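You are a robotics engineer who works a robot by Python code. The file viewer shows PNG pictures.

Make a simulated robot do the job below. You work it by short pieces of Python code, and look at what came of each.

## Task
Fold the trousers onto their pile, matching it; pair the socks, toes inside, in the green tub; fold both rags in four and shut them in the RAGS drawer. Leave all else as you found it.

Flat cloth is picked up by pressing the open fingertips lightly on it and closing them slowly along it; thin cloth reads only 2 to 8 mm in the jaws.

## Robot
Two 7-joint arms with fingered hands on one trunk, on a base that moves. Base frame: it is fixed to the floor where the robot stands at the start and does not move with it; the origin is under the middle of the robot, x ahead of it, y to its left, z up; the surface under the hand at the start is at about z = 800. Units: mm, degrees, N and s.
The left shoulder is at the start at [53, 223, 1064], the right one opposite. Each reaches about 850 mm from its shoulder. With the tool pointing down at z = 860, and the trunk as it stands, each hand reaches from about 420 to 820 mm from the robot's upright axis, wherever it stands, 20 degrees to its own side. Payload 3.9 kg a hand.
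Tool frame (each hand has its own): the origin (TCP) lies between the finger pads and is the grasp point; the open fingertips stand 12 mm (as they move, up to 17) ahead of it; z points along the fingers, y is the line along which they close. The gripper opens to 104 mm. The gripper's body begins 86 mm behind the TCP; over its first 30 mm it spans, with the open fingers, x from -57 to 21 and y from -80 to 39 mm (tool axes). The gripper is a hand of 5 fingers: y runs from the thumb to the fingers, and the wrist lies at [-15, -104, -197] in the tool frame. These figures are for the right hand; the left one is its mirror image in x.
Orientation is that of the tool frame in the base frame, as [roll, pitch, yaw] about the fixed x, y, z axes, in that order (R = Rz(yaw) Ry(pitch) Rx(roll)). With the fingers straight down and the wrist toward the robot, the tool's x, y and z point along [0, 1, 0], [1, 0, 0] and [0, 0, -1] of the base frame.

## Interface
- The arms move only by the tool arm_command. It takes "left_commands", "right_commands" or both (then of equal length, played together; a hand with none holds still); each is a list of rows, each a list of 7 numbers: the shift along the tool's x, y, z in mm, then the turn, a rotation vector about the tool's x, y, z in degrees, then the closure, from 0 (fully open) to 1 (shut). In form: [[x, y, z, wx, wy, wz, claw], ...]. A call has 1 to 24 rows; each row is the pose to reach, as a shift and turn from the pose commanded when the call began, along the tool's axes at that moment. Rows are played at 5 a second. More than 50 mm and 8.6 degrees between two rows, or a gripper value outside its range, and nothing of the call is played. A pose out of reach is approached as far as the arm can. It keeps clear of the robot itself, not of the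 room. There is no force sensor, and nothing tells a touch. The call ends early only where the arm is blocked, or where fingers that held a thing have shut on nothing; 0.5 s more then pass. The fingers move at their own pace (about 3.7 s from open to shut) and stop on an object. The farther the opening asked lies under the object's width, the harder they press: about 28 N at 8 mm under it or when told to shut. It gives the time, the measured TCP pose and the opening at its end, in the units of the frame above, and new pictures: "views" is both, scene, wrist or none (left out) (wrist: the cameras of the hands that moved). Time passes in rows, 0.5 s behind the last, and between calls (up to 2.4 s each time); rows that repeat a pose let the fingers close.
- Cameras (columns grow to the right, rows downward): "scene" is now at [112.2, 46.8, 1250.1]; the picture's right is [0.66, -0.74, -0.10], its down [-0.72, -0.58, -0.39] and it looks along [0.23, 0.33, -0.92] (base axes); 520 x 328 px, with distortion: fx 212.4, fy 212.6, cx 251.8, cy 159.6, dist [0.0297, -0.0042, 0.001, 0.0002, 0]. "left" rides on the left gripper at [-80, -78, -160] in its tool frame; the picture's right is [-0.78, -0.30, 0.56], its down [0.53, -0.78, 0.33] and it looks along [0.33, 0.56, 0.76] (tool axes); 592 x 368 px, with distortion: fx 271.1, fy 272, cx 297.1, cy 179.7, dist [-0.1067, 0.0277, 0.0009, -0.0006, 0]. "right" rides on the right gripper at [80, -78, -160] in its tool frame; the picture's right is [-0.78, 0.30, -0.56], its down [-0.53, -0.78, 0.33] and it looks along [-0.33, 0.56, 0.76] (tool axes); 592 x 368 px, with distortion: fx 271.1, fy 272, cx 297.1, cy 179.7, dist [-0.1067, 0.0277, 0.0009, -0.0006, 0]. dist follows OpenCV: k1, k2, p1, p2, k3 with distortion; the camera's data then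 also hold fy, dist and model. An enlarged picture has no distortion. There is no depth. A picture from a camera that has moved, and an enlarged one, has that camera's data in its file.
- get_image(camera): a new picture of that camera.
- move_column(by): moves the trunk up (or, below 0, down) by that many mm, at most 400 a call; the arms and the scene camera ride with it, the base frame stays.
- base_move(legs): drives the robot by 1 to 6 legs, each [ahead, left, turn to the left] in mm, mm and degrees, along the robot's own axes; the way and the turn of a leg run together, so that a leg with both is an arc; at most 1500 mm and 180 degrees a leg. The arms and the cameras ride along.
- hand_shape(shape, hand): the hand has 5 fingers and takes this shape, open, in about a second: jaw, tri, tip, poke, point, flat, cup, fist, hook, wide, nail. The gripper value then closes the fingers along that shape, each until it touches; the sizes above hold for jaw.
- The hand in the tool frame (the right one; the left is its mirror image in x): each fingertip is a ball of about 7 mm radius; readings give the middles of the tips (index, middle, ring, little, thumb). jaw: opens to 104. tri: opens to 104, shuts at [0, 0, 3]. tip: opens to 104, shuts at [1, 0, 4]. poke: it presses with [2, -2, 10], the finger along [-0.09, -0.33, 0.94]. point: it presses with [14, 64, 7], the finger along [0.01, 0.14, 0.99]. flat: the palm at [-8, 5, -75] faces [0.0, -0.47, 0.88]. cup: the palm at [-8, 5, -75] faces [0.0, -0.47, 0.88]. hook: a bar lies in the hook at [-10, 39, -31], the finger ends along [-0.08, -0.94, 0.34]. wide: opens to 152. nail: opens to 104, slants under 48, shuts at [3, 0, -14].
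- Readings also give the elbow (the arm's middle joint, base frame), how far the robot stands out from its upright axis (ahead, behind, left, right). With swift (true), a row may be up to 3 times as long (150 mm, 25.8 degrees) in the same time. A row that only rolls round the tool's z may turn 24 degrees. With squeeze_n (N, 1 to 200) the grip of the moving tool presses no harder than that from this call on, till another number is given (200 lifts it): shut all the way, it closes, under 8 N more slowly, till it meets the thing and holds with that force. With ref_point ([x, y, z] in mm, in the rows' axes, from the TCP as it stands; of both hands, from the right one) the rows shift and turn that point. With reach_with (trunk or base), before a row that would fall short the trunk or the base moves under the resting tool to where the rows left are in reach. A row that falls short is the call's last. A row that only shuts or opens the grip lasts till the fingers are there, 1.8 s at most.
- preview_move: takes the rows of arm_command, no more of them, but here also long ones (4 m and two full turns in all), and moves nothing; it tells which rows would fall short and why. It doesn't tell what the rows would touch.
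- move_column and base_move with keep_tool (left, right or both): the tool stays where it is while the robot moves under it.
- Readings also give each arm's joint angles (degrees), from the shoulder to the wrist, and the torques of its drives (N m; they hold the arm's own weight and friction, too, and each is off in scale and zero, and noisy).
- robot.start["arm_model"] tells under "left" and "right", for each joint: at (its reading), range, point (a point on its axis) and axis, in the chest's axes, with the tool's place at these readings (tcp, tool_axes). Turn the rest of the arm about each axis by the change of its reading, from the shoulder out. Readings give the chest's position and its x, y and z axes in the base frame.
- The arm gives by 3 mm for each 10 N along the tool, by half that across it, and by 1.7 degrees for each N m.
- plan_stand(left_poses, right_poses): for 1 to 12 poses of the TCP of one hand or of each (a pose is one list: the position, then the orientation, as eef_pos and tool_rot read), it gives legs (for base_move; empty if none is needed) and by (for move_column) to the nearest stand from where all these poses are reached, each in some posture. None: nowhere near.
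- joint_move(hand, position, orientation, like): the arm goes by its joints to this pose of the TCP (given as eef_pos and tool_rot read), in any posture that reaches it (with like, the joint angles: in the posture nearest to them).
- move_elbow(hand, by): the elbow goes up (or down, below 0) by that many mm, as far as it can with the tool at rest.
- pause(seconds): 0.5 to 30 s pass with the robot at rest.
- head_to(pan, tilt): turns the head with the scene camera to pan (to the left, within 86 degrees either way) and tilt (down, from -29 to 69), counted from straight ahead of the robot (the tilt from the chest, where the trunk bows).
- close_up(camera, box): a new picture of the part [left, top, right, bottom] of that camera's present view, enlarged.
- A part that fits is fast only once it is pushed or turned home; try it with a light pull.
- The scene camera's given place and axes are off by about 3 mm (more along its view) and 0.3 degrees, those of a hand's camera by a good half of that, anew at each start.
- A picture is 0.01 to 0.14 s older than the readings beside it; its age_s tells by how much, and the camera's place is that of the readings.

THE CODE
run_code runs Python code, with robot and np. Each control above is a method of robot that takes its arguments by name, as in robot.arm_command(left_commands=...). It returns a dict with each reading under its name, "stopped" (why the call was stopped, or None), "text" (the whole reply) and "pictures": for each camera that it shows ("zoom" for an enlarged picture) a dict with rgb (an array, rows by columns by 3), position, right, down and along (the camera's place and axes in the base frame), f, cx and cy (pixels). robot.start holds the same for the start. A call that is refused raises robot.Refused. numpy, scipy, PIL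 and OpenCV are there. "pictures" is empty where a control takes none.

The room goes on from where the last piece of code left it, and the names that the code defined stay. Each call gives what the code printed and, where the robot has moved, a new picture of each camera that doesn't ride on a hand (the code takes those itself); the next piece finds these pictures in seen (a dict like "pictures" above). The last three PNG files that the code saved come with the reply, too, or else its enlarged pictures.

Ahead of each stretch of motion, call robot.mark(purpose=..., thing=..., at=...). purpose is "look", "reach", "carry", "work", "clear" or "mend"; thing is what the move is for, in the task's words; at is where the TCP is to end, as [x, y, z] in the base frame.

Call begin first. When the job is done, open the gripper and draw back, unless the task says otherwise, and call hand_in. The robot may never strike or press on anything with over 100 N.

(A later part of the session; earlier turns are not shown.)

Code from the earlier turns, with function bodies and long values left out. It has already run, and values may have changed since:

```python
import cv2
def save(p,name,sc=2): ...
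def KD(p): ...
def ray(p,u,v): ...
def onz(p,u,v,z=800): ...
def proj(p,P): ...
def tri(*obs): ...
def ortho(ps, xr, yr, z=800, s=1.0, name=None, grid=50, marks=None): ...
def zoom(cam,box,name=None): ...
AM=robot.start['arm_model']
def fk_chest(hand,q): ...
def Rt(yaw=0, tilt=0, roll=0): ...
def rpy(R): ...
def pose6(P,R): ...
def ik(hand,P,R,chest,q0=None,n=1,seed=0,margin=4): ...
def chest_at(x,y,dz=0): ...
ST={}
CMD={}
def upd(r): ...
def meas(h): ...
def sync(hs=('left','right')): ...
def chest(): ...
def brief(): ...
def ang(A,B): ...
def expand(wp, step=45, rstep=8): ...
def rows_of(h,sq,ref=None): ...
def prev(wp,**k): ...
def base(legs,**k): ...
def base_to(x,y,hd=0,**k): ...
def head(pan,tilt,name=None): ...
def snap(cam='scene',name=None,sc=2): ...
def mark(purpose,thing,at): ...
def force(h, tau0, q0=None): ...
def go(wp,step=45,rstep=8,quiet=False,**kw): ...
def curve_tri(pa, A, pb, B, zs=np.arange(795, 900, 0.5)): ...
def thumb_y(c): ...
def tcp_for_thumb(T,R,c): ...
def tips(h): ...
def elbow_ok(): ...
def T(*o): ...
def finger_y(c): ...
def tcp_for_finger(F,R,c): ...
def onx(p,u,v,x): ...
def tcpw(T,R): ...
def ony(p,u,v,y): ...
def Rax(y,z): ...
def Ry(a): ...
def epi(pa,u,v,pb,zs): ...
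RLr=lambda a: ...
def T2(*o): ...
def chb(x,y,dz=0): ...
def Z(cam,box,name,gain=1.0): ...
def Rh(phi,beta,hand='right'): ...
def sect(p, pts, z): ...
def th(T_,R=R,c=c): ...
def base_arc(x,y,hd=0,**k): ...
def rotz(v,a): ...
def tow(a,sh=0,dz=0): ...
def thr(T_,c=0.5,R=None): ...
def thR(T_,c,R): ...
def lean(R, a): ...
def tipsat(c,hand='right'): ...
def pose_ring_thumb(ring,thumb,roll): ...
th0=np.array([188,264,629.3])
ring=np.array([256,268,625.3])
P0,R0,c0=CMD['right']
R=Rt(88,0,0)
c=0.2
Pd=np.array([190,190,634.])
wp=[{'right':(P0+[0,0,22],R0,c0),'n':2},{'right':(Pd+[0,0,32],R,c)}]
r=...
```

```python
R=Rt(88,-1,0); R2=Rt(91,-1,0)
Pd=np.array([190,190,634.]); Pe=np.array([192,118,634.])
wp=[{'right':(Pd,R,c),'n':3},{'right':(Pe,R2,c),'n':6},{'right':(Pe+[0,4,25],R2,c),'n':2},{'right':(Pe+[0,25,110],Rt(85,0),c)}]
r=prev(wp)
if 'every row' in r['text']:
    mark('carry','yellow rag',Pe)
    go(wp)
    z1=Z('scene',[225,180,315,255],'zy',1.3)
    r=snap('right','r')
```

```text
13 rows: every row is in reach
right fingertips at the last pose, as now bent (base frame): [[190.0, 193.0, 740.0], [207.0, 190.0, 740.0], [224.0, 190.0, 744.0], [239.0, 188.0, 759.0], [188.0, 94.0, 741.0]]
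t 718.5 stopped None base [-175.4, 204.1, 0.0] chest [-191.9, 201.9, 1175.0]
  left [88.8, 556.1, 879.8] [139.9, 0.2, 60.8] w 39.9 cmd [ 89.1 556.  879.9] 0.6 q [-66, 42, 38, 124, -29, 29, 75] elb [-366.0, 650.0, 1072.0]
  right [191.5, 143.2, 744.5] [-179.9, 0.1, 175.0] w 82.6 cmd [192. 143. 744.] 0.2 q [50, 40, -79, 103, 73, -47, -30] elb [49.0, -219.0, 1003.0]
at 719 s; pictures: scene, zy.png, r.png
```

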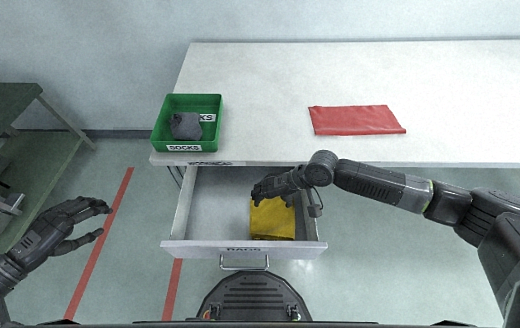

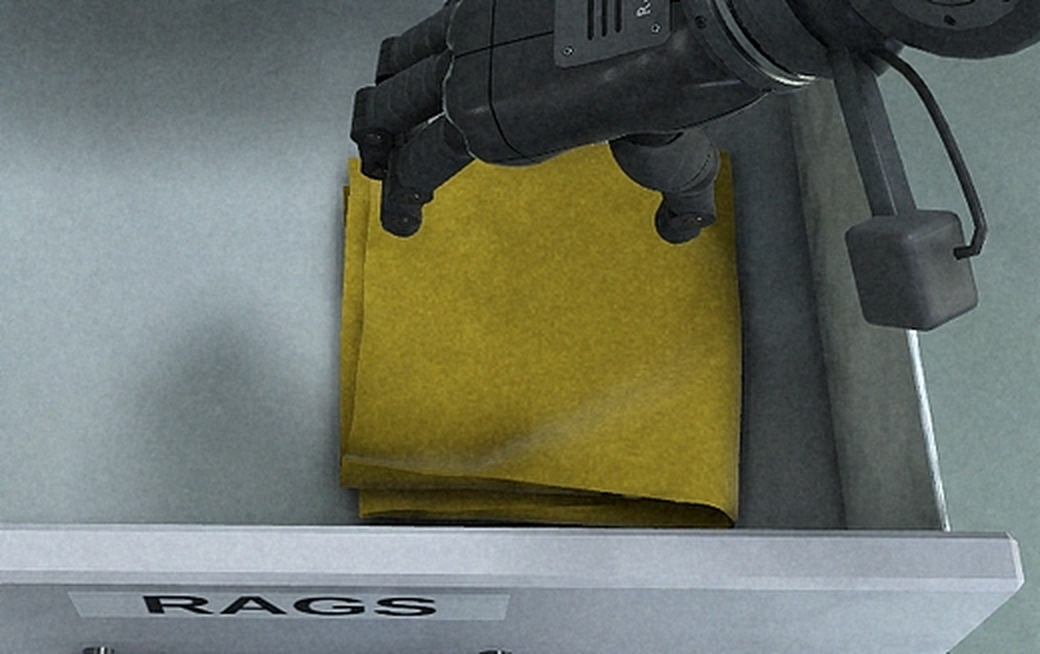

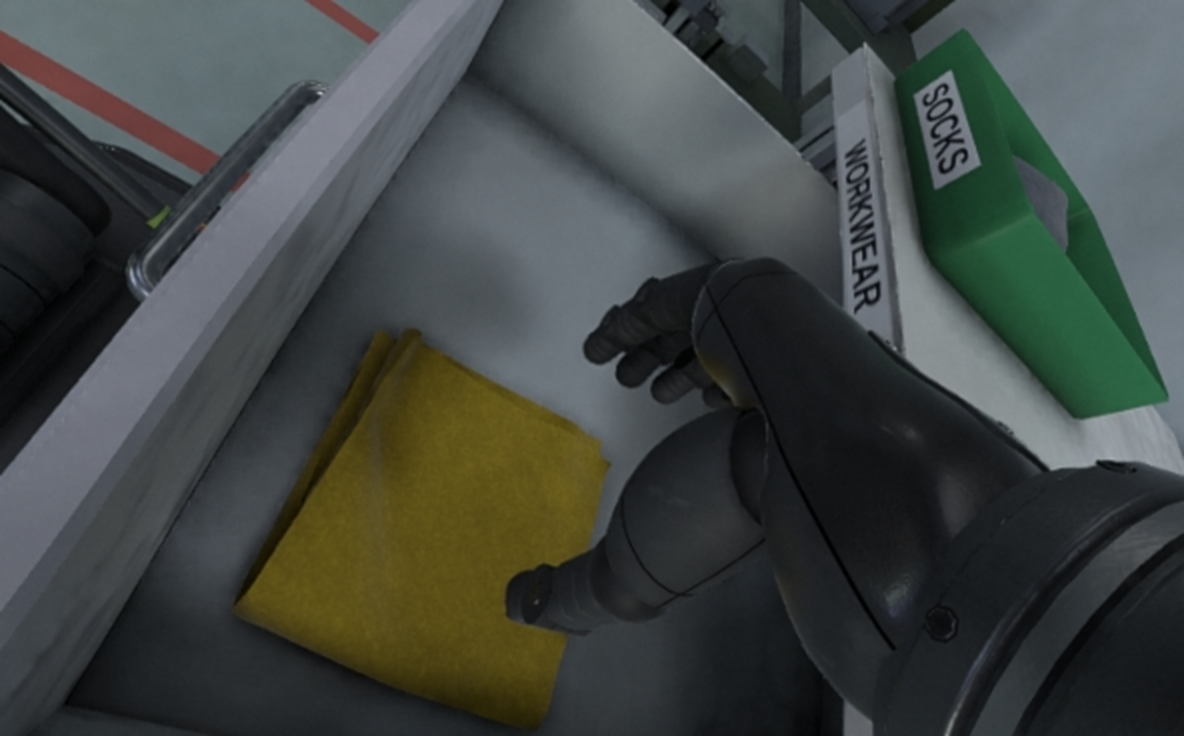

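```python
print(AM['left']['range'],AM['right']['range'])
Cp,C=chest()
def chest_at(x,y): 
    bx,by,_=ST['robot x, y, heading']; return (Cp+[x-bx,y-by,0],C)
def elbow(hand,q,ch):
    p,r,pts,ax=fk_chest(hand,q); return (ch[0]+ch[1]@pts[3]).round()
ch=chest_at(-100,-100)
ql=[81,29,-83,72,61,-62,37]; qr=list(ST['right_joint angles'])
for yaw in (5,-15,-35,-55,-75,-85):
    e,q=ik('left',[505,-112,811],Rt(yaw),ch,q0=ql); print('L',yaw,round(e,1),q.round(),elbow('left',q,ch))
for nm,P,R in [('sw0',tcp_for_thumb([448,-250,807],Rt(65,15),.7),Rt(65,15)),('sw1',tcp_for_thumb([367,-55,807],Rt(30,15),.7),Rt(30,15)),('grip',[301,-116,808],Rt(0,50)),('pull',[215,-116,945],Rt(0,5)),('over',[340,-116,930],Rt(0,-10)),('end',[420,-116,815],Rt(0,-28)),('end2',[470,-116,815],Rt(0,-28))]:
    e,q=ik('right',P,R,ch,q0=qr); qr=q; print('R',nm,round(e,1),q.round(),elbow('right',q,ch))
```

```text
[[-66.0, 170.0], [-23.0, 147.0], [-147.0, 147.0], [2.0, 144.0], [-164.0, 164.0], [-115.0, 115.0], [-172.0, 172.0]] [[-66.0, 170.0], [-23.0, 147.0], [-147.0, 147.0], [2.0, 144.0], [-164.0, 164.0], [-115.0, 115.0], [-172.0, 172.0]]
L 5 0.0 [ 72.   7. -88.  65.  36. -67.  74.] [ 229.  138. 1062.]
L -15 0.0 [ 72.  11. -87.  67.  43. -55.  52.] [ 226.  166. 1062.]
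L -35 0.0 [ 72.  14. -87.  64.  60. -45.  22.] [ 225.  178. 1065.]
L -55 0.0 [ 70.  12. -80.  55.  80. -46. -18.] [ 224.  169. 1057.]
L -75 0.0 [ 71.   6. -75.  38.  97. -56. -55.] [ 229.  133. 1062.]
L -85 0.0 [ 72.  -2. -68.  23.  98. -65. -73.] [ 231.   93. 1070.]
R sw0 0.0 [ 54.  38. -61.  75.  99. -46. -51.] [ 140. -514. 1013.]
R sw1 0.0 [ 42.  17. -65. 100.  10. -60.  43.] [ 134. -404.  935.]
R grip 0.0 [ 17.  21. -77. 107. -67. -77.  89.] [  10. -425.  873.]
R pull 3.7 [   5.  -19.  -45.  139.  -42. -111.   12.] [ -48. -207.  870.]
R over 18.3 [  28.  -19.  -22.  111.  -20. -111.   15.] [  71. -213.  904.]
R end 0.0 [  44.  -17.  -13.   66.   -7. -101.   18.] [ 146. -229.  954.]
R end2 0.0 [ 56. -17. -10.  45.  -5. -92.  19.] [ 186. -230. 1003.]
at 719 s; pictures: none, as the robot has not moved
```

```python
print(ST['trunk travel left (down, up)'])
for (bx,by) in [(-90,-50),(-100,-70),(-110,-60)]:
    ch=chest_at(bx,by); print('--',bx,by)
    ql=[81,29,-83,72,61,-62,37]; qr=list(ST['right_joint angles'])
    for yaw in (10,-30,-65):
        e,q=ik('left',[505,-112,811],Rt(yaw),ch,q0=ql); print('L',yaw,round(e,1),q.round(),elbow('left',q,ch))
    for nm,P,R in [('sw0',tcp_for_thumb([448,-250,807],Rt(55,15),.7),Rt(55,15)),('sw1',tcp_for_thumb([367,-55,807],Rt(30,15),.7),Rt(30,15)),('grip',[301,-116,808],Rt(0,50)),('pull',[225,-116,935],Rt(0,15)),('over',[340,-116,915],Rt(0,0)),('end',[420,-116,815],Rt(0,-28)),('end2',[470,-116,815],Rt(0,-28))]:
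        e,q=ik('right',P,R,ch,q0=qr); qr=q; print('R',nm,round(e,1),q.round(),elbow('right',q,ch))
```

```text
[-289.0, 102.0]
-- -90 -50
L 10 0.0 [ 73.  -3. -90.  57.  36. -71.  81.] [ 239.  135. 1065.]
L -30 0.0 [ 72.   7. -88.  62.  52. -48.  35.] [ 240.  189. 1064.]
L -65 0.0 [ 70.   4. -78.  46.  86. -49. -32.] [ 238.  172. 1057.]
R sw0 0.0 [ 50.  46. -61.  82.  95. -39. -41.] [ 119. -502. 1022.]
R sw1 0.0 [ 41.  26. -64. 107.  13. -59.  43.] [ 129. -403.  942.]
R grip 0.0 [ 12.  29. -72. 113. -70. -73.  91.] [ -10. -418.  883.]
R pull 29.4 [  11.   -3.  -50.  140.  -39. -111.   26.] [  -7. -244.  853.]
R over 0.0 [  23.   -7.  -25.  122.  -14. -110.   18.] [  67. -226.  879.]
R end 0.0 [  40.  -10.  -13.   74.   -3. -105.   16.] [ 148. -213.  934.]
R end2 0.0 [ 50. -11. -11.  57.  -1. -97.  15.] [ 185. -211.  974.]
-- -100 -70
L 10 0.0 [ 73.  -0. -90.  58.  36. -70.  79.] [ 230.  129. 1066.]
L -30 0.0 [ 73.   9. -88.  61.  54. -47.  32.] [ 229.  180. 1066.]
L -65 0.0 [ 70.   5. -77.  44.  88. -50. -36.] [ 228.  158. 1057.]
R sw0 0.0 [ 52.  43. -62.  81.  92. -38. -39.] [ 122. -508. 1019.]
R sw1 0.0 [ 50.  25. -75. 103.  13. -57.  53.] [ 154. -416.  973.]
R grip 0.0 [ 21.  27. -81. 110. -65. -80.  93.] [  24. -426.  889.]
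R pull 13.8 [  13.   -1.  -52.  140.  -36. -111.   30.] [  -3. -274.  855.]
R over 0.0 [  26.   -7.  -29.  118.  -13. -110.   23.] [  72. -249.  885.]
R end 0.0 [  43.  -11.  -16.   69.   -0. -103.   19.] [ 149. -230.  946.]
R end2 0.0 [ 54. -12. -14.  50.   1. -94.  18.] [ 186. -226.  991.]
-- -110 -60
L 10 0.0 [ 73.  -3. -90.  52.  38. -67.  77.] [ 220.  121. 1070.]
L -30 0.0 [ 73.   6. -87.  56.  56. -46.  29.] [ 221.  172. 1066.]
L -65 0.0 [ 70.   0. -73.  36.  87. -51. -40.] [ 218.  142. 1059.]
R sw0 0.0 [ 52.  42. -60.  77.  95. -40. -43.] [ 114. -495. 1018.]
R sw1 0.0 [ 41.  22. -62. 102.  14. -58.  40.] [ 115. -395.  939.]
R grip 0.0 [ 13.  26. -70. 110. -68. -71.  90.] [ -23. -414.  878.]
R pull 14.2 [  15.    1.  -49.  140.  -32. -111.   31.] [  -2. -277.  857.]
R over 0.0 [  28.   -4.  -28.  117.  -10. -109.   24.] [  71. -253.  888.]
R end 0.0 [  45.   -9.  -17.   67.    2. -102.   19.] [ 148. -230.  951.]
R end2 0.0 [ 56. -10. -15.  47.   4. -92.  18.] [ 184. -224. 1000.]
at 719 s; pictures: none, as the robot has not moved
```

```python
def test_stand(bx,by,seq,hand='right'):
    x0,y0,_=ST['robot x, y, heading']; d=np.array([x0-bx,y0-by,0])
    rows=rows_of(hand,[[np.array(P,float)+d,R,c] for P,R,c in seq])
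    r=robot.preview_move(**{hand+'_commands':rows}); return r['text'].split('\n')[0]
seqR=[(tcp_for_thumb([448,-250,860],Rt(55,15),.7),Rt(55,15),.7),(tcp_for_thumb([448,-250,807],Rt(55,15),.7),Rt(55,15),.7),(tcp_for_thumb([367,-55,807],Rt(30,15),.7),Rt(30,15),.7),([250,-116,800],Rt(0,55),.3),([301,-116,808],Rt(0,50),1),([250,-116,870],Rt(0,35),1),([215,-116,930],Rt(0,15),1),([280,-116,945],Rt(0,10),1),([350,-116,905],Rt(0,0),1),([410,-116,850],Rt(0,-15),1),([425,-116,815],Rt(0,-28),1),([460,-116,815],Rt(0,-28),1)]
for st in [(-100,-70),(-100,-130),(-120,-100),(-130,-60),(-100,-190)]:
    print(st,test_stand(*st,seqR))
```

```text
(-100, -70) right hand would fall short: row 7 (row 7: joint 4 at its end (1 is at the shoulder); short by 10.0 mm and 2.0 degrees; another posture of the arm reaches the last pose; with reach_with the robot looks for a place from which the rows are in reach)
(-100, -130) every row is in reach
(-120, -100) every row is in reach
(-130, -60) every row is in reach
(-100, -190) right hand would fall short: row 7, 8 (row 7: the arm would meet the robot's body; short by 17.0 mm and 5.0 degrees; another posture of the arm reaches the last pose; with reach_with the robot looks for a place from which the rows are in reach)
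at 719 s; pictures: scene
```

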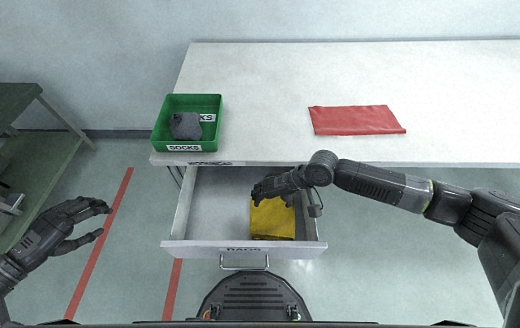

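```python
d=np.array([-175.4+120,204.1+100,0])
RL=Rt(10); RR=Rt(55,15)
PL=np.array([505,-112,880.])+d; PR=tcp_for_thumb([448,-250,875],RR,.7)+d
wp=[{'right':([205,125,860],Rt(78,4),.45),'left':([190,450,950],Rt(-22,28),.75)},
    {'right':([300,95,885],Rt(66,10),.7),'left':([330,300,950],Rt(-5,12),.85)},
    {'right':(PR,RR,.7),'left':(PL,RL,.85)}]
r=prev(wp)
```

```text
13 rows: left hand would fall short: row 4, 5, 7, 8, 9, 10, 11, 12, 13 (row 4: joint 4, 7 at its end (1 is at the shoulder); short by 19.0 mm and 2.0 degrees; another posture of the arm reaches the last pose; with reach_with the robot looks for a place from which the rows are in reach)
left fingertips at the last pose, as now bent (base frame): [[479.0, 190.0, 875.0], [476.0, 207.0, 875.0], [474.0, 223.0, 879.0], [473.0, 238.0, 891.0], [422.0, 186.0, 876.0]]
right fingertips at the last pose, as now bent (base frame): [[428.0, 115.0, 893.0], [441.0, 105.0, 893.0], [455.0, 95.0, 897.0], [465.0, 83.0, 911.0], [378.0, 34.0, 868.0]]
at 719 s; pictures: scene
```

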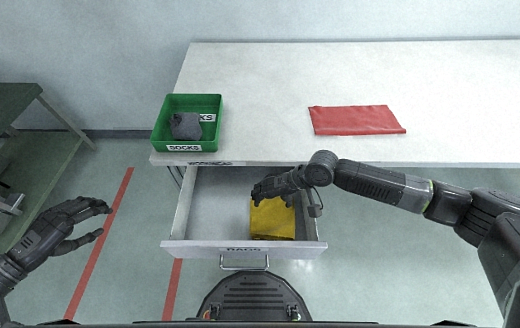

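```python
ch=chest(); q0=np.array(ST['left_joint angles'],float)
e,q1=ik('left',PL+[-10,0,20],RL,ch,q0=[75,15,-88,70,38,-72,75]); print(e,q1.round())
def fkw(hand,q,ch):
    p,r,pts,ax=fk_chest(hand,q); return ch[0]+ch[1]@p, ch[1]@r, ch[0]+ch[1]@pts[3]
for bump in (0,):
    for f in np.linspace(0,1,11):
        q=q0+f*(q1-q0); P,R,E=fkw('left',q,ch); print(round(f,1),P.round(),R[:,2].round(2),E.round())
```

```text
4.913539380858123e-05 [ 80.   6. -85.  67.  42. -77.  75.]
0.0 [ 88. 554. 881.] [ 0.6 -0.3 -0.8] [-368.  649. 1072.]
0.1 [139. 566. 855.] [ 0.7 -0.3 -0.7] [-347.  632. 1010.]
0.2 [194. 553. 820.] [ 0.7 -0.4 -0.6] [-307.  613.  955.]
0.3 [252. 508. 788.] [ 0.7 -0.4 -0.6] [-252.  592.  911.]
0.4 [308. 436. 770.] [ 0.6 -0.6 -0.6] [-184.  571.  883.]
0.5 [354. 347. 770.] [ 0.5 -0.6 -0.6] [-110.  550.  875.]
0.6 [383. 260. 782.] [ 0.3 -0.7 -0.7] [-35. 528. 887.]
0.7 [396. 192. 801.] [ 0.1 -0.7 -0.8] [ 35. 505. 919.]
0.8 [404. 156. 821.] [ 0.  -0.5 -0.9] [ 95. 483. 969.]
0.9 [417. 157. 850.] [-0.  -0.3 -1. ] [ 140.  462. 1034.]
1.0 [440. 192. 900.] [-0. -0. -1.] [ 167.  441. 1108.]
at 719 s; pictures: none, as the robot has not moved
```

```python
def Rf(f): return fkw('left',q0+f*(q1-q0),ch)[1]
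wp=[{'right':([200,130,850],Rt(80,3),.45),'left':([200,480,895],Rf(.3),.7)},
    {'right':([265,105,885],Rt(70,8),.7),'left':([310,340,920],Rf(.55),.8)},
    {'right':([330,85,885],Rt(62,12),.7),'left':([400,230,910],Rf(.8),.85)},
    {'right':(PR,RR,.7),'left':(PL,RL,.85)}]
r=prev(wp)
```

```text
19 rows: every row is in reach
left fingertips at the last pose, as now bent (base frame): [[479.0, 190.0, 875.0], [476.0, 207.0, 875.0], [474.0, 223.0, 879.0], [473.0, 238.0, 891.0], [422.0, 186.0, 876.0]]
right fingertips at the last pose, as now bent (base frame): [[428.0, 115.0, 893.0], [441.0, 105.0, 893.0], [455.0, 95.0, 897.0], [465.0, 83.0, 911.0], [378.0, 34.0, 868.0]]
at 719 s; pictures: scene
```

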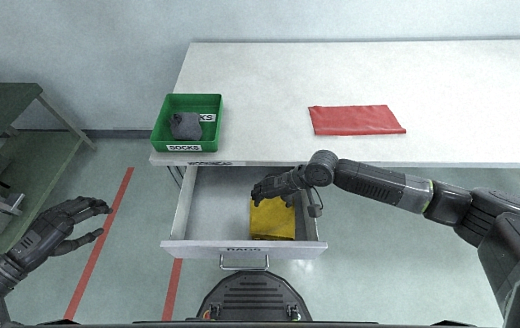

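```python
mark('reach','red rag',[505,-112,811])
ok=go(wp)
```

```text
t 723.5 stopped None base [-175.4, 204.1, 0.0] chest [-188.1, 199.4, 1174.3]
  left [451.0, 190.1, 878.5] [179.8, -0.1, 100.1] w 15.4 cmd [449.6 192.1 880. ] 0.85 q [66, 2, -63, 64, 22, -82, 62] elb [148.0, 416.0, 1039.0]
  right [405.5, 71.8, 883.5] [165.1, -0.2, 144.9] w 30.8 cmd [405.2  72.1 884. ] 0.7 q [61, 42, -64, 84, 88, -43, -27] elb [75.0, -226.0, 1049.0]
at 724 s; pictures: scene
```

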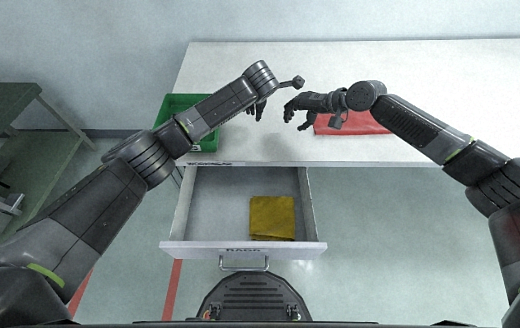

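```python
mark('reach','red rag',[505,-112,880])
base_arc(-120,-100,0)
brief()
l=snap('left','l'); r=snap('right','r'); s=snap('scene','s')
```

```text
t 726.2 stopped None base [-117.9, -101.6, 0.4] chest [-131.5, -104.9, 1174.3]
  left [507.6, -115.2, 878.4] [179.8, -0.1, 100.0] w 15.4 cmd [ 507.6 -115.2  878.4] 0.85 q [66, 2, -63, 64, 22, -82, 62] elb [205.0, 112.0, 1039.0]
  right [461.3, -233.5, 883.1] [165.1, -0.2, 144.8] w 30.8 cmd [ 461.3 -233.5  883.1] 0.7 q [61, 42, -64, 84, 88, -43, -27] elb [131.0, -530.0, 1049.0]
t 726.2 stopped None base [-117.9, -101.6, 0.4] chest [-131.5, -104.9, 1174.3]
  left [507.6, -115.2, 878.4] [179.8, -0.1, 100.0] w 15.4 cmd [ 507.6 -115.2  878.4] 0.85 q [66, 2, -63, 64, 22, -82, 62] elb [205.0, 112.0, 1039.0]
  right [461.3, -233.5, 883.1] [165.1, -0.2, 144.8] w 30.8 cmd [ 461.3 -233.5  883.1] 0.7 q [61, 42, -64, 84, 88, -43, -27] elb [131.0, -530.0, 1049.0]
at 726 s; pictures: scene, l.png, r.png, s.png
```

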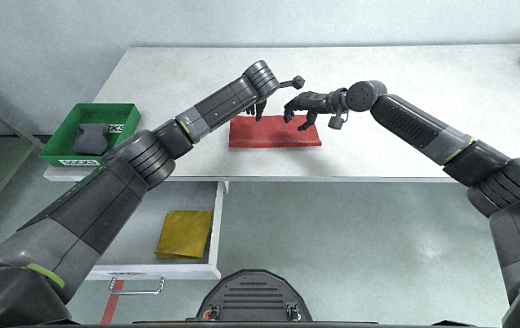

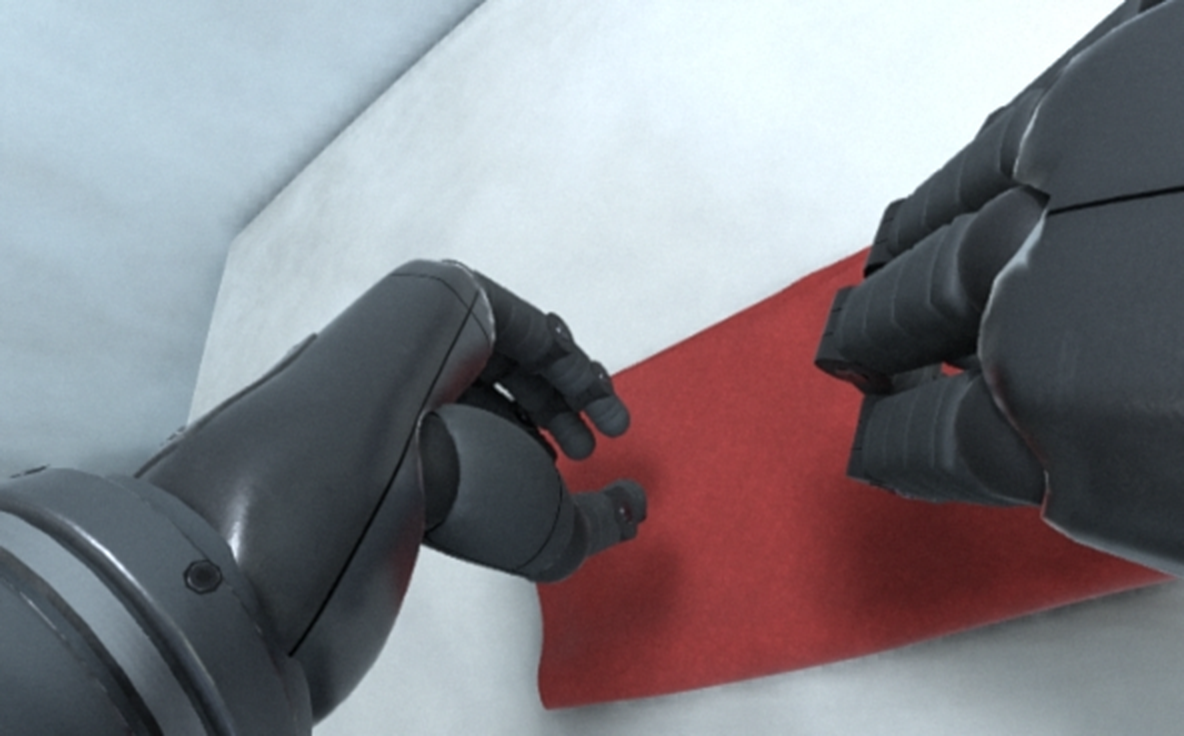

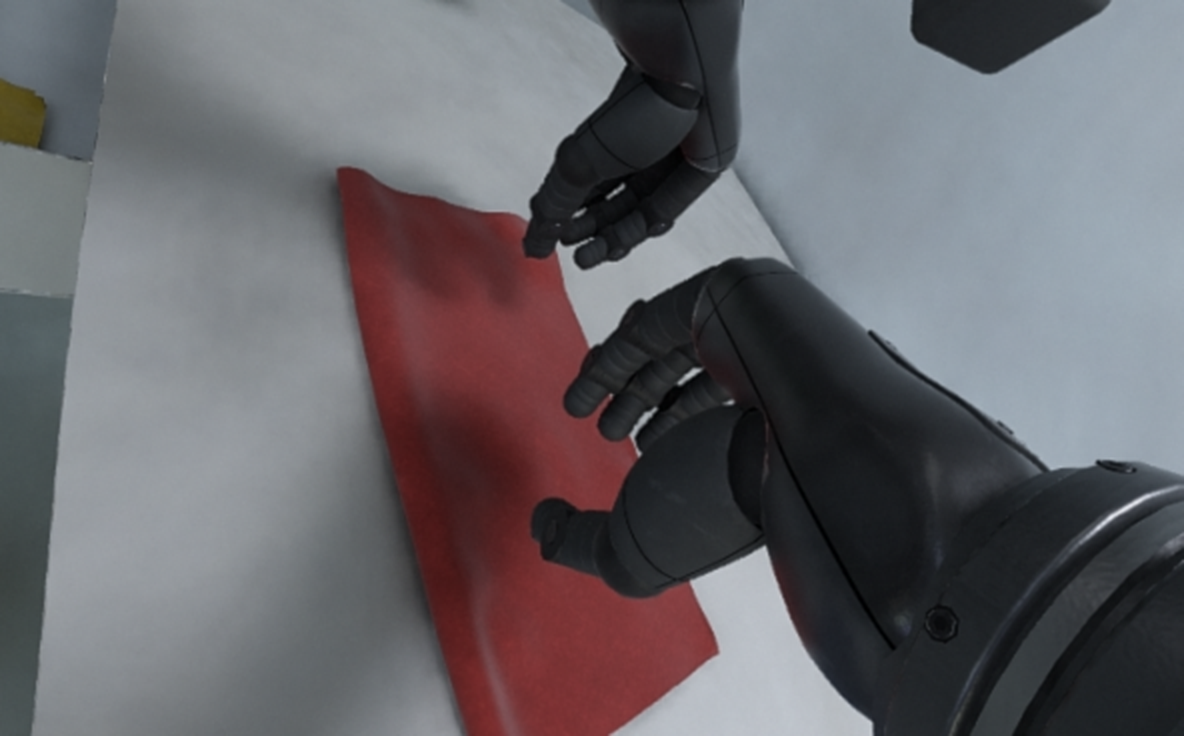

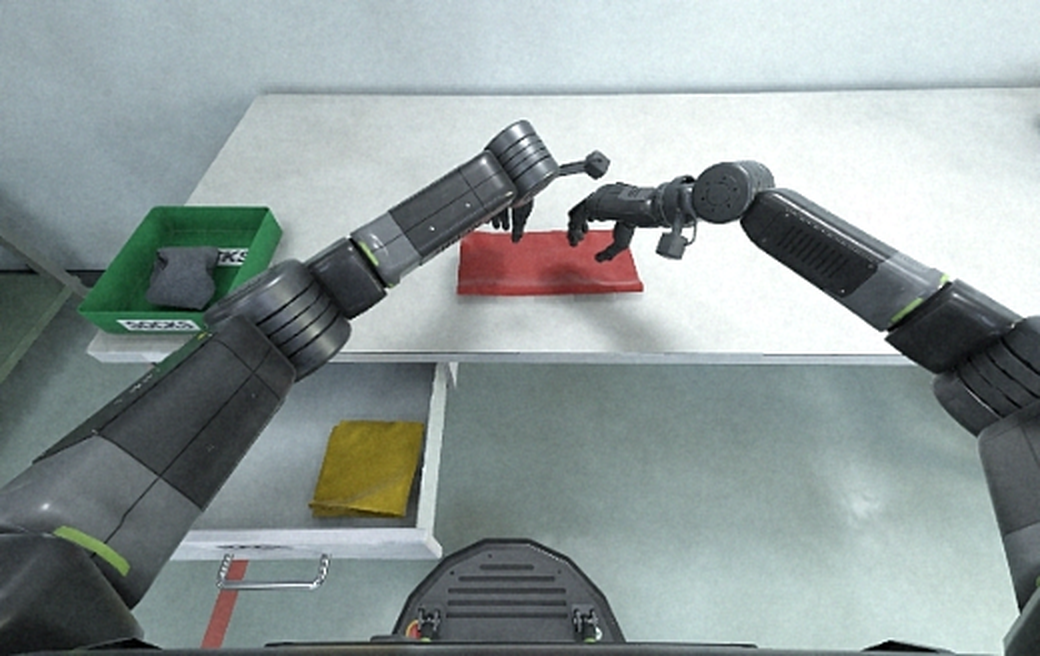

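```python
ortho([r],(290,620),(-380,30),z=803,s=2.2,name='o1',grid=25)
zs=Z('scene',[215,100,335,185],'zs')
ortho([zs],(290,620),(-380,30),z=803,s=2.2,name='o2',grid=25)
print('far right corner',onz(r,718/2,653/2,803),'edge',onz(r,70/2,350/2,800),onz(r,38/2,680/2,800))
print('roll left',T2((r,338,170),(l,546,708)))
print('roll',onz(r,465/2,730/2,808),onz(r,378/2,410/2,808), onz(l,1180/2,576/2,808))
```

```text
far right corner [ 588.7 -325.2  803. ] edge [ 318.  -145.5  800. ] [ 317.6 -252.2  800. ]
roll left (array([427.8, -15.2, 803.2]), [0.1, 0.1])
roll [ 432.7 -305.2  808. ] [ 425.5 -174.1  808. ] [ 434.3 -262.9  808. ]
at 726 s; pictures: o1.png, zs.png, o2.png
```

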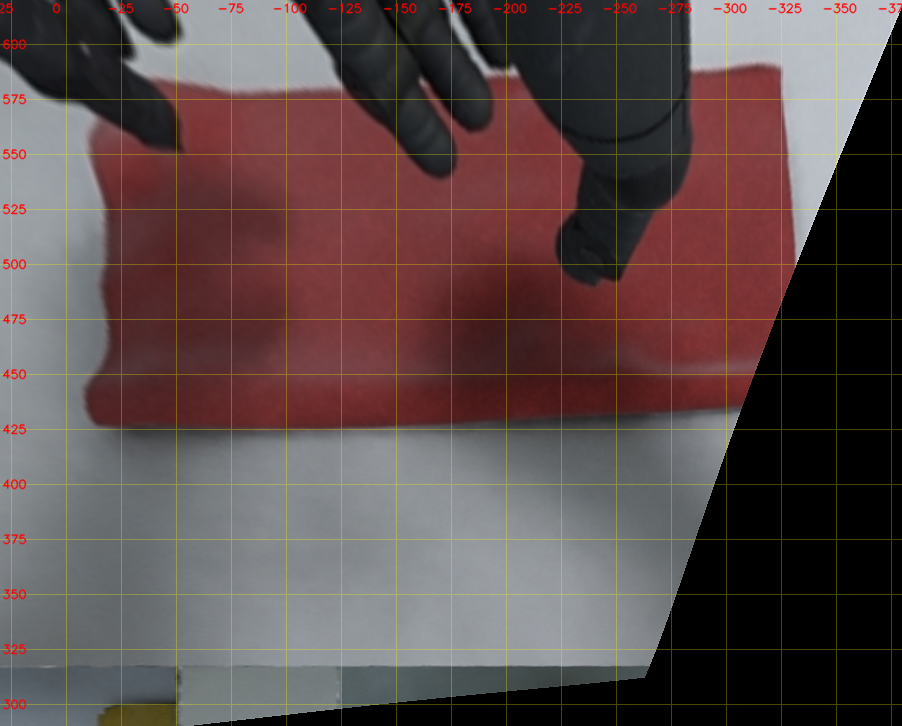

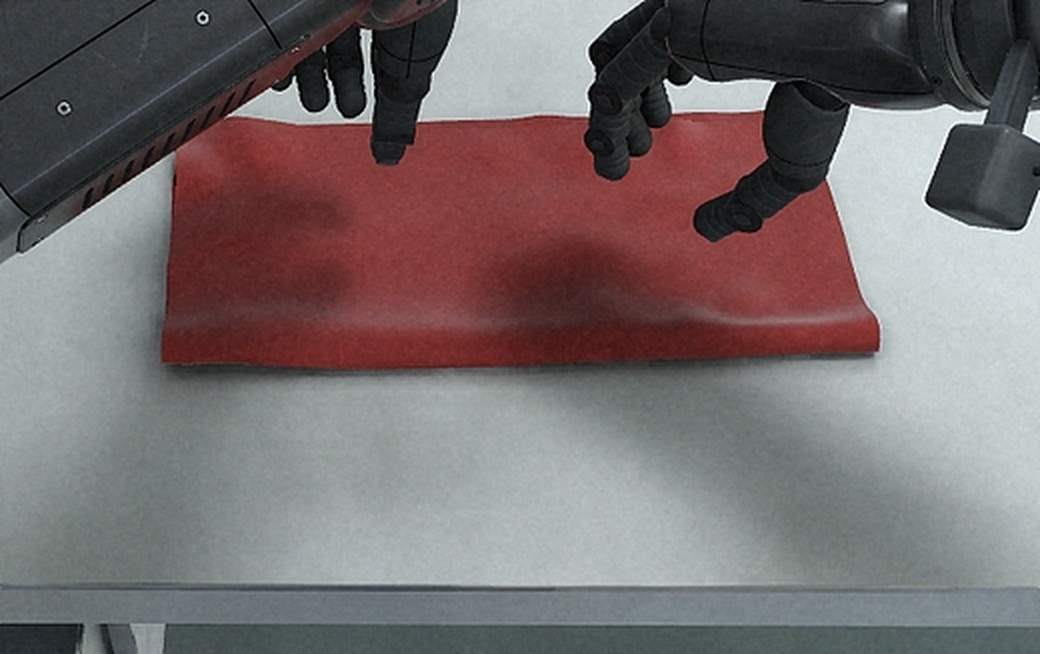

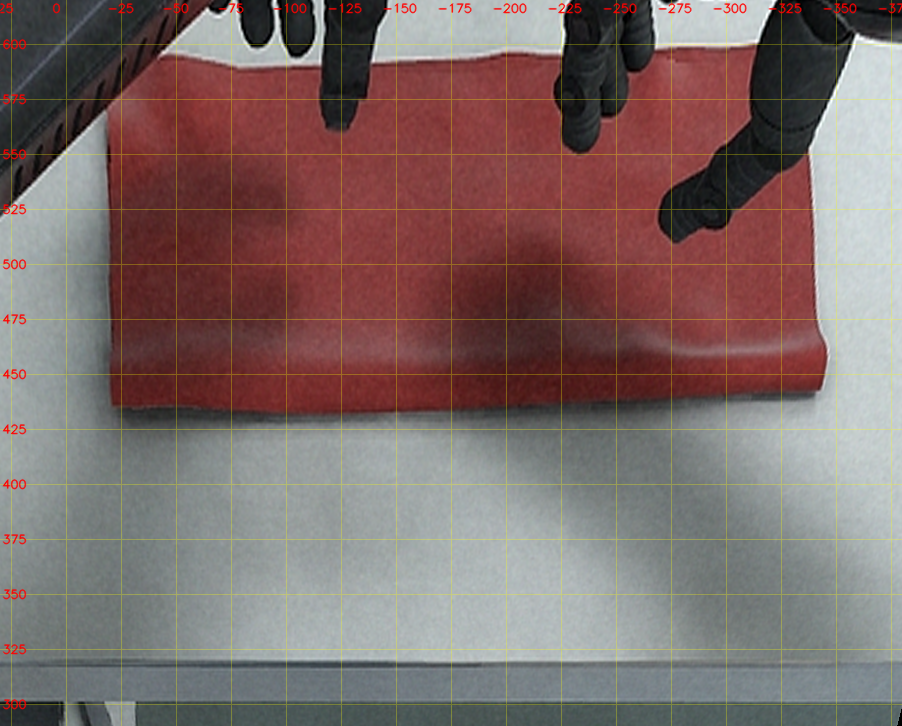

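```python
piv=np.array([505,-108,0.]); T0=np.array([452,-245,807.])
wp=[{'left':([505,-108,822],Rt(10),.85),'right':thR(T0+[0,0,16],.7,Rt(55,15))},
    {'left':([505,-108,810.7],Rt(10),.85),'right':thR(T0,.7,Rt(55,15)),'n':2}]
N=13
for i in range(1,N+1):
    f=i/N; T_=piv+rotz(T0-piv,-92.5*f)
    wp.append({'left':([505,-108,810.7],Rt(10-80*f),.85),'right':thR(T_,.7,Rt(55-25*f,15))})
print(T_)
r=prev(wp)
if 'every row' in r['text']:
    mark('work','red rag',wp[-1]['right'][0])
    go(wp)
    l=snap('left','l'); r=snap('right','r'); zs=Z('scene',[205,100,325,200],'zs')
```

```text
[370.4 -49.1 807. ]
17 rows: every row is in reach
left fingertips at the last pose, as now bent (base frame): [[504.0, -123.0, 808.0], [520.0, -117.0, 808.0], [535.0, -111.0, 812.0], [550.0, -109.0, 824.0], [499.0, -91.0, 809.0]]
right fingertips at the last pose, as now bent (base frame): [[407.0, -20.0, 819.0], [414.0, -36.0, 819.0], [423.0, -50.0, 822.0], [429.0, -63.0, 835.0], [370.0, -48.0, 807.0]]
t 730.0 stopped None base [-117.9, -101.7, 0.4] chest [-132.8, -102.9, 1174.1]
  left [505.5, -107.4, 812.9] [179.5, 0.0, 20.3] w 15.4 cmd [ 505.  -108.   810.7] 0.85 q [67, 3, -58, 36, 80, -60, -51] elb [207.0, 121.0, 1044.0]
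  right [389.4, -36.9, 819.3] [165.4, 0.0, 120.1] w 31.8 cmd [389.5 -38.1 816. ] 0.7 q [42, 14, -62, 96, 12, -60, 39] elb [122.0, -387.0, 933.0]
at 730 s; pictures: scene, l.png, r.png, zs.png
```

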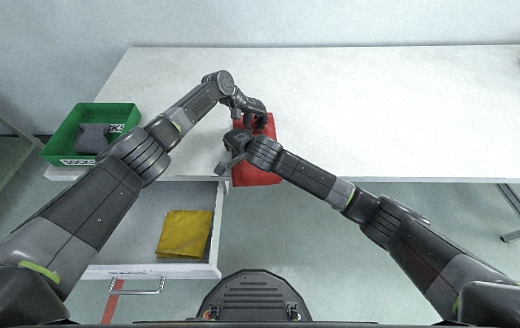

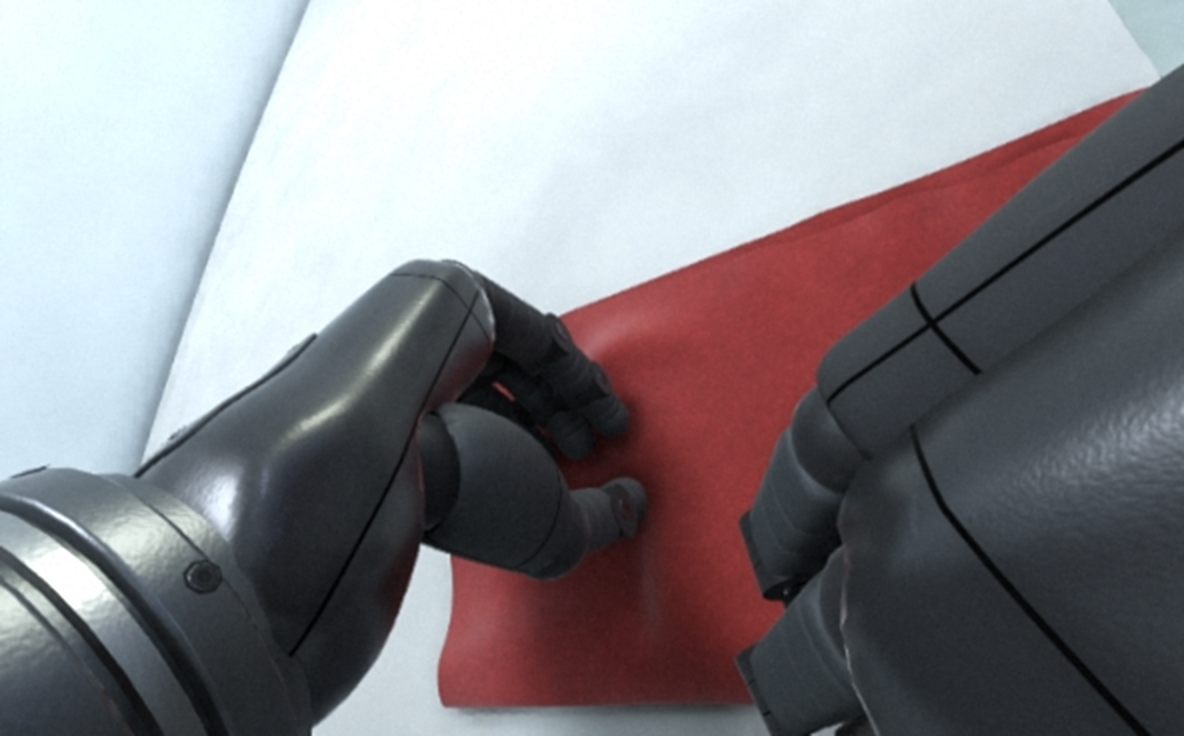

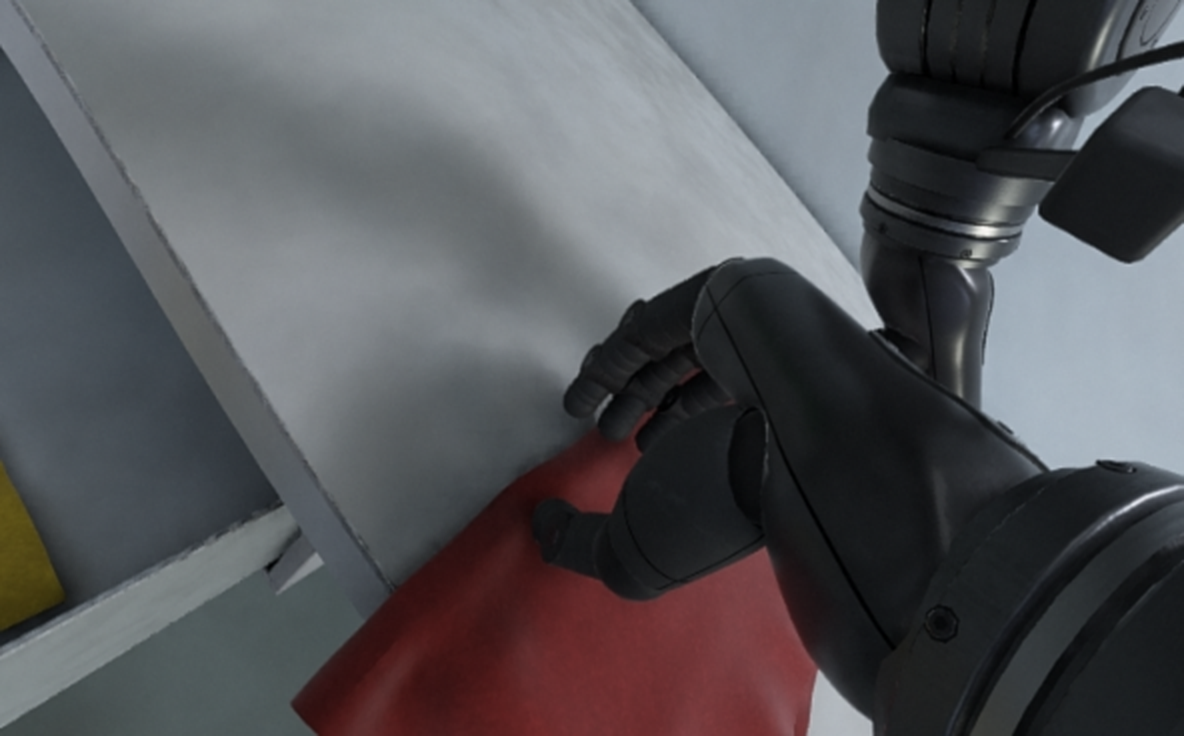

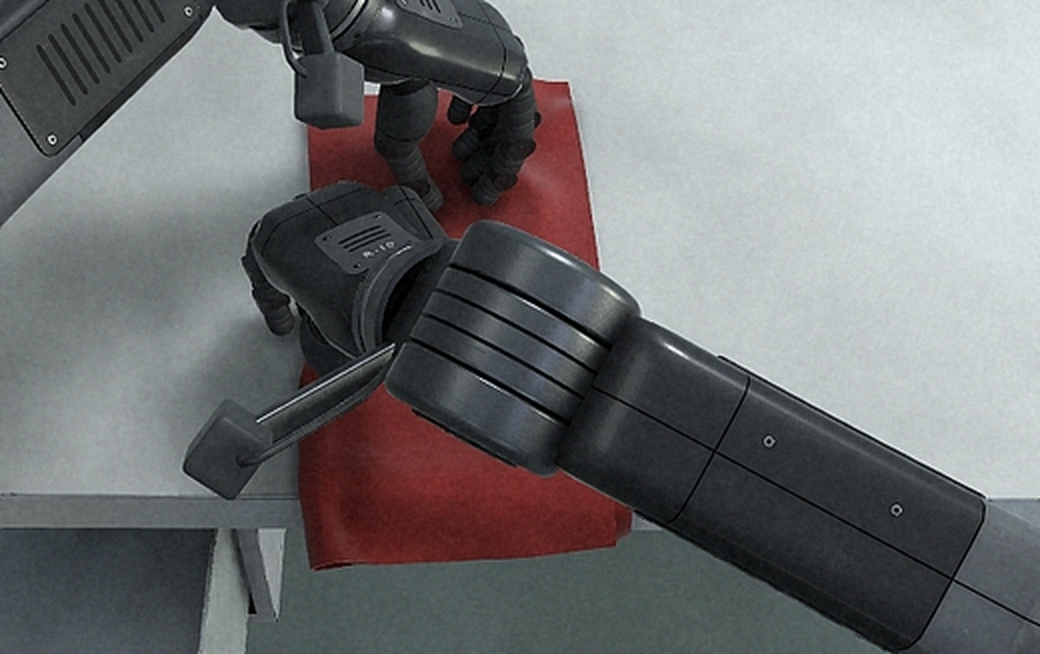

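```python
P0,R0,c0=CMD['right']
wp=[{'right':(P0+[-3,0,22],R0,c0),'n':2},{'right':([290,-85,858],Rt(12,38),.5)},{'right':([250,-107,815],Rt(0,55),.35)}]
r=prev(wp)
if 'every row' in r['text']:
    mark('reach','red rag',[303,-107,808])
    go(wp)
    r=snap('right','r'); zs=Z('scene',[205,100,325,200],'zs'); zr=Z('right',[170,130,420,330],'zr',1.3)
```

```text
9 rows: every row is in reach
right fingertips at the last pose, as now bent (base frame): [[266.0, -100.0, 832.0], [265.0, -117.0, 832.0], [263.0, -134.0, 834.0], [254.0, -148.0, 843.0], [239.0, -106.0, 794.0]]
t 733.0 stopped None base [-117.9, -101.7, 0.4] chest [-133.5, -102.9, 1174.5]
  left [504.9, -107.3, 812.3] [179.6, 0.1, 20.3] w 11.9 cmd [ 505.  -108.   810.7] 0.85 q [67, 3, -58, 36, 80, -60, -52] elb [207.0, 120.0, 1044.0]
  right [249.6, -106.1, 815.3] [124.9, 0.0, 90.0] w 69.3 cmd [ 250. -107.  815.] 0.35 q [6, 18, -72, 107, -82, -73, 90] elb [-64.0, -409.0, 858.0]
at 733 s; pictures: scene, r.png, zs.png, zr.png
```

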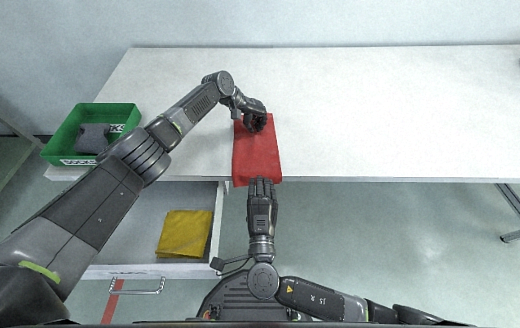

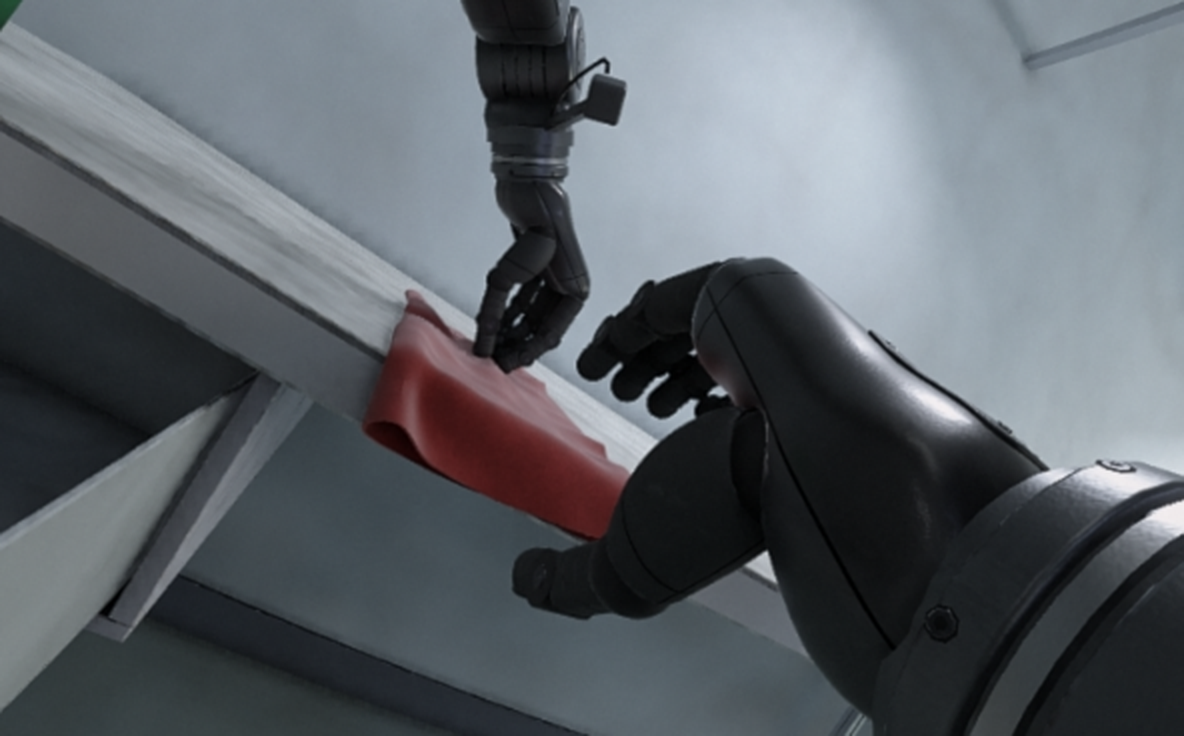

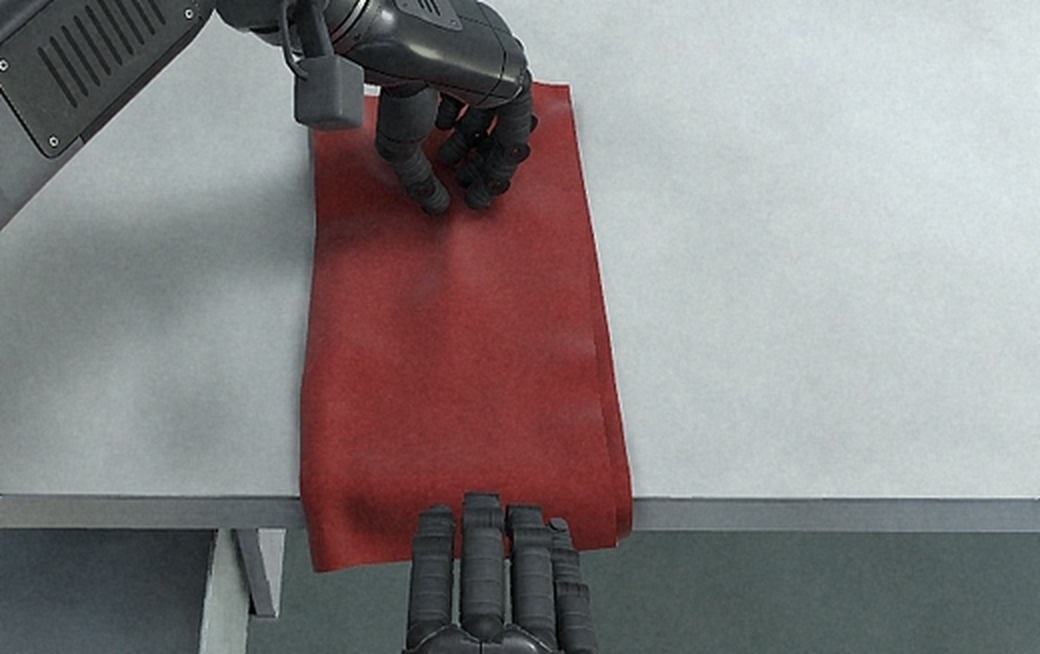

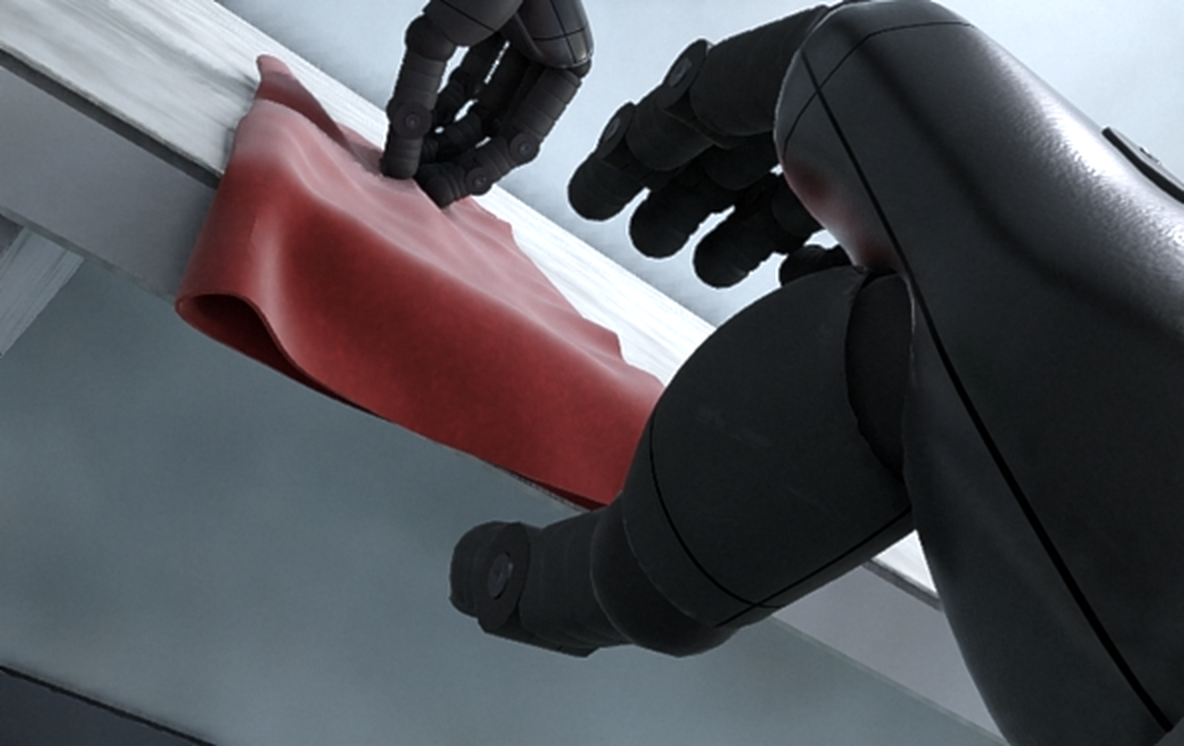

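```python
def ray(p,u,v):
    a=onz(p,u/2,v/2,0.0); o=np.array(p['position']); d=a-o; d/=np.linalg.norm(d)
    if d@np.array(p['along'])<0: d=-d
    return o,d
def edge_cut(p1,a,b,p2,pts):
    o,d1=ray(p1,*a); _,d2=ray(p1,*b); n=np.cross(d1,d2)
    for u,v in pts:
        o2,d=ray(p2,u,v); t=((o-o2)@n)/(d@n); print((o2+t*d).round(1))
edge_cut(zs,(385,565),(600,548),zr,[(340,402),(400,424),(450,446),(520,476),(590,500)])
print('table top edge'); edge_cut(zs,(100,497),(900,501),zr,[(10,66),(200,178)])
print('table bottom edge'); edge_cut(zs,(100,528),(900,531),zr,[(10,213),(150,290)])
ortho([zs],(270,640),(-230,20),z=803,s=2.2,name='o2',grid=25);
```

```text
Traceback (most recent call last):
  File "code254", line 2, in ray
    a=onz(p,u/2,v/2,0.0); o=np.array(p['position']); d=a-o; d/=np.linalg.norm(d)
  File "code3", line 11, in onz
    o,r=ray(p,u,v); return o+r*(z-o[2])/r[2]
        ~~~^^^^^^^
  File "code254", line 2, in ray
    a=onz(p,u/2,v/2,0.0); o=np.array(p['position']); d=a-o; d/=np.linalg.norm(d)
  File "code3", line 11, in onz
    o,r=ray(p,u,v); return o+r*(z-o[2])/r[2]
        ~~~^^^^^^^
RecursionError: maximum recursion depth exceeded
at 733 s; pictures: none, as the robot has not moved
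```

```python
def ray(p,u,v):
    K,d=KD(p)
    xy=cv2.undistortPointsIter(np.array([[[u,v]]],float),np.array(K,float),np.array(d,float),None,None,(cv2.TERM_CRITERIA_COUNT|cv2.TERM_CRITERIA_EPS,50,1e-9))[0,0] if hasattr(cv2,'undistortPointsIter') else cv2.undistortPoints(np.array([[[u,v]]],float),np.array(K,float),np.array(d,float))[0,0]
    r_=xy[0]*np.array(p['right'])+xy[1]*np.array(p['down'])+np.array(p['along'])
    return np.array(p['position'],float),r_/np.linalg.norm(r_)
o,dd=ray(r,30,340); print(proj(r,o+300*dd))
def edge_cut(p1,a,b,p2,pts):
    o,d1=ray(p1,a[0]/2,a[1]/2); _,d2=ray(p1,b[0]/2,b[1]/2); n=np.cross(d1,d2)
    for u,v in pts:
        o2,d=ray(p2,u/2,v/2); t=((o-o2)@n)/(d@n); print((o2+t*d).round(1))
edge_cut(zs,(385,565),(600,548),zr,[(340,402),(400,424),(450,446),(520,476),(590,500)])
print('table top edge'); edge_cut(zs,(100,497),(900,501),zr,[(10,66),(200,178)])
print('table bottom edge'); edge_cut(zs,(100,528),(900,531),zr,[(10,213),(150,290)])
ortho([zs],(270,640),(-230,20),z=803,s=2.2,name='o2',grid=25);
```

```text
[ 30. 340.]
[300.4 -83.3 769.9]
[300.8 -99.  771.9]
[ 301.7 -113.3  772.7]
[ 302.9 -134.5  774.1]
[ 303.1 -155.5  777.2]
table top edge
[323.1  18.1 794.6]
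[323.  -28.9 794.6]
table bottom edge
[322.7   0.9 765.5]
[323.  -34.1 765. ]
at 733 s; pictures: o2.png
```

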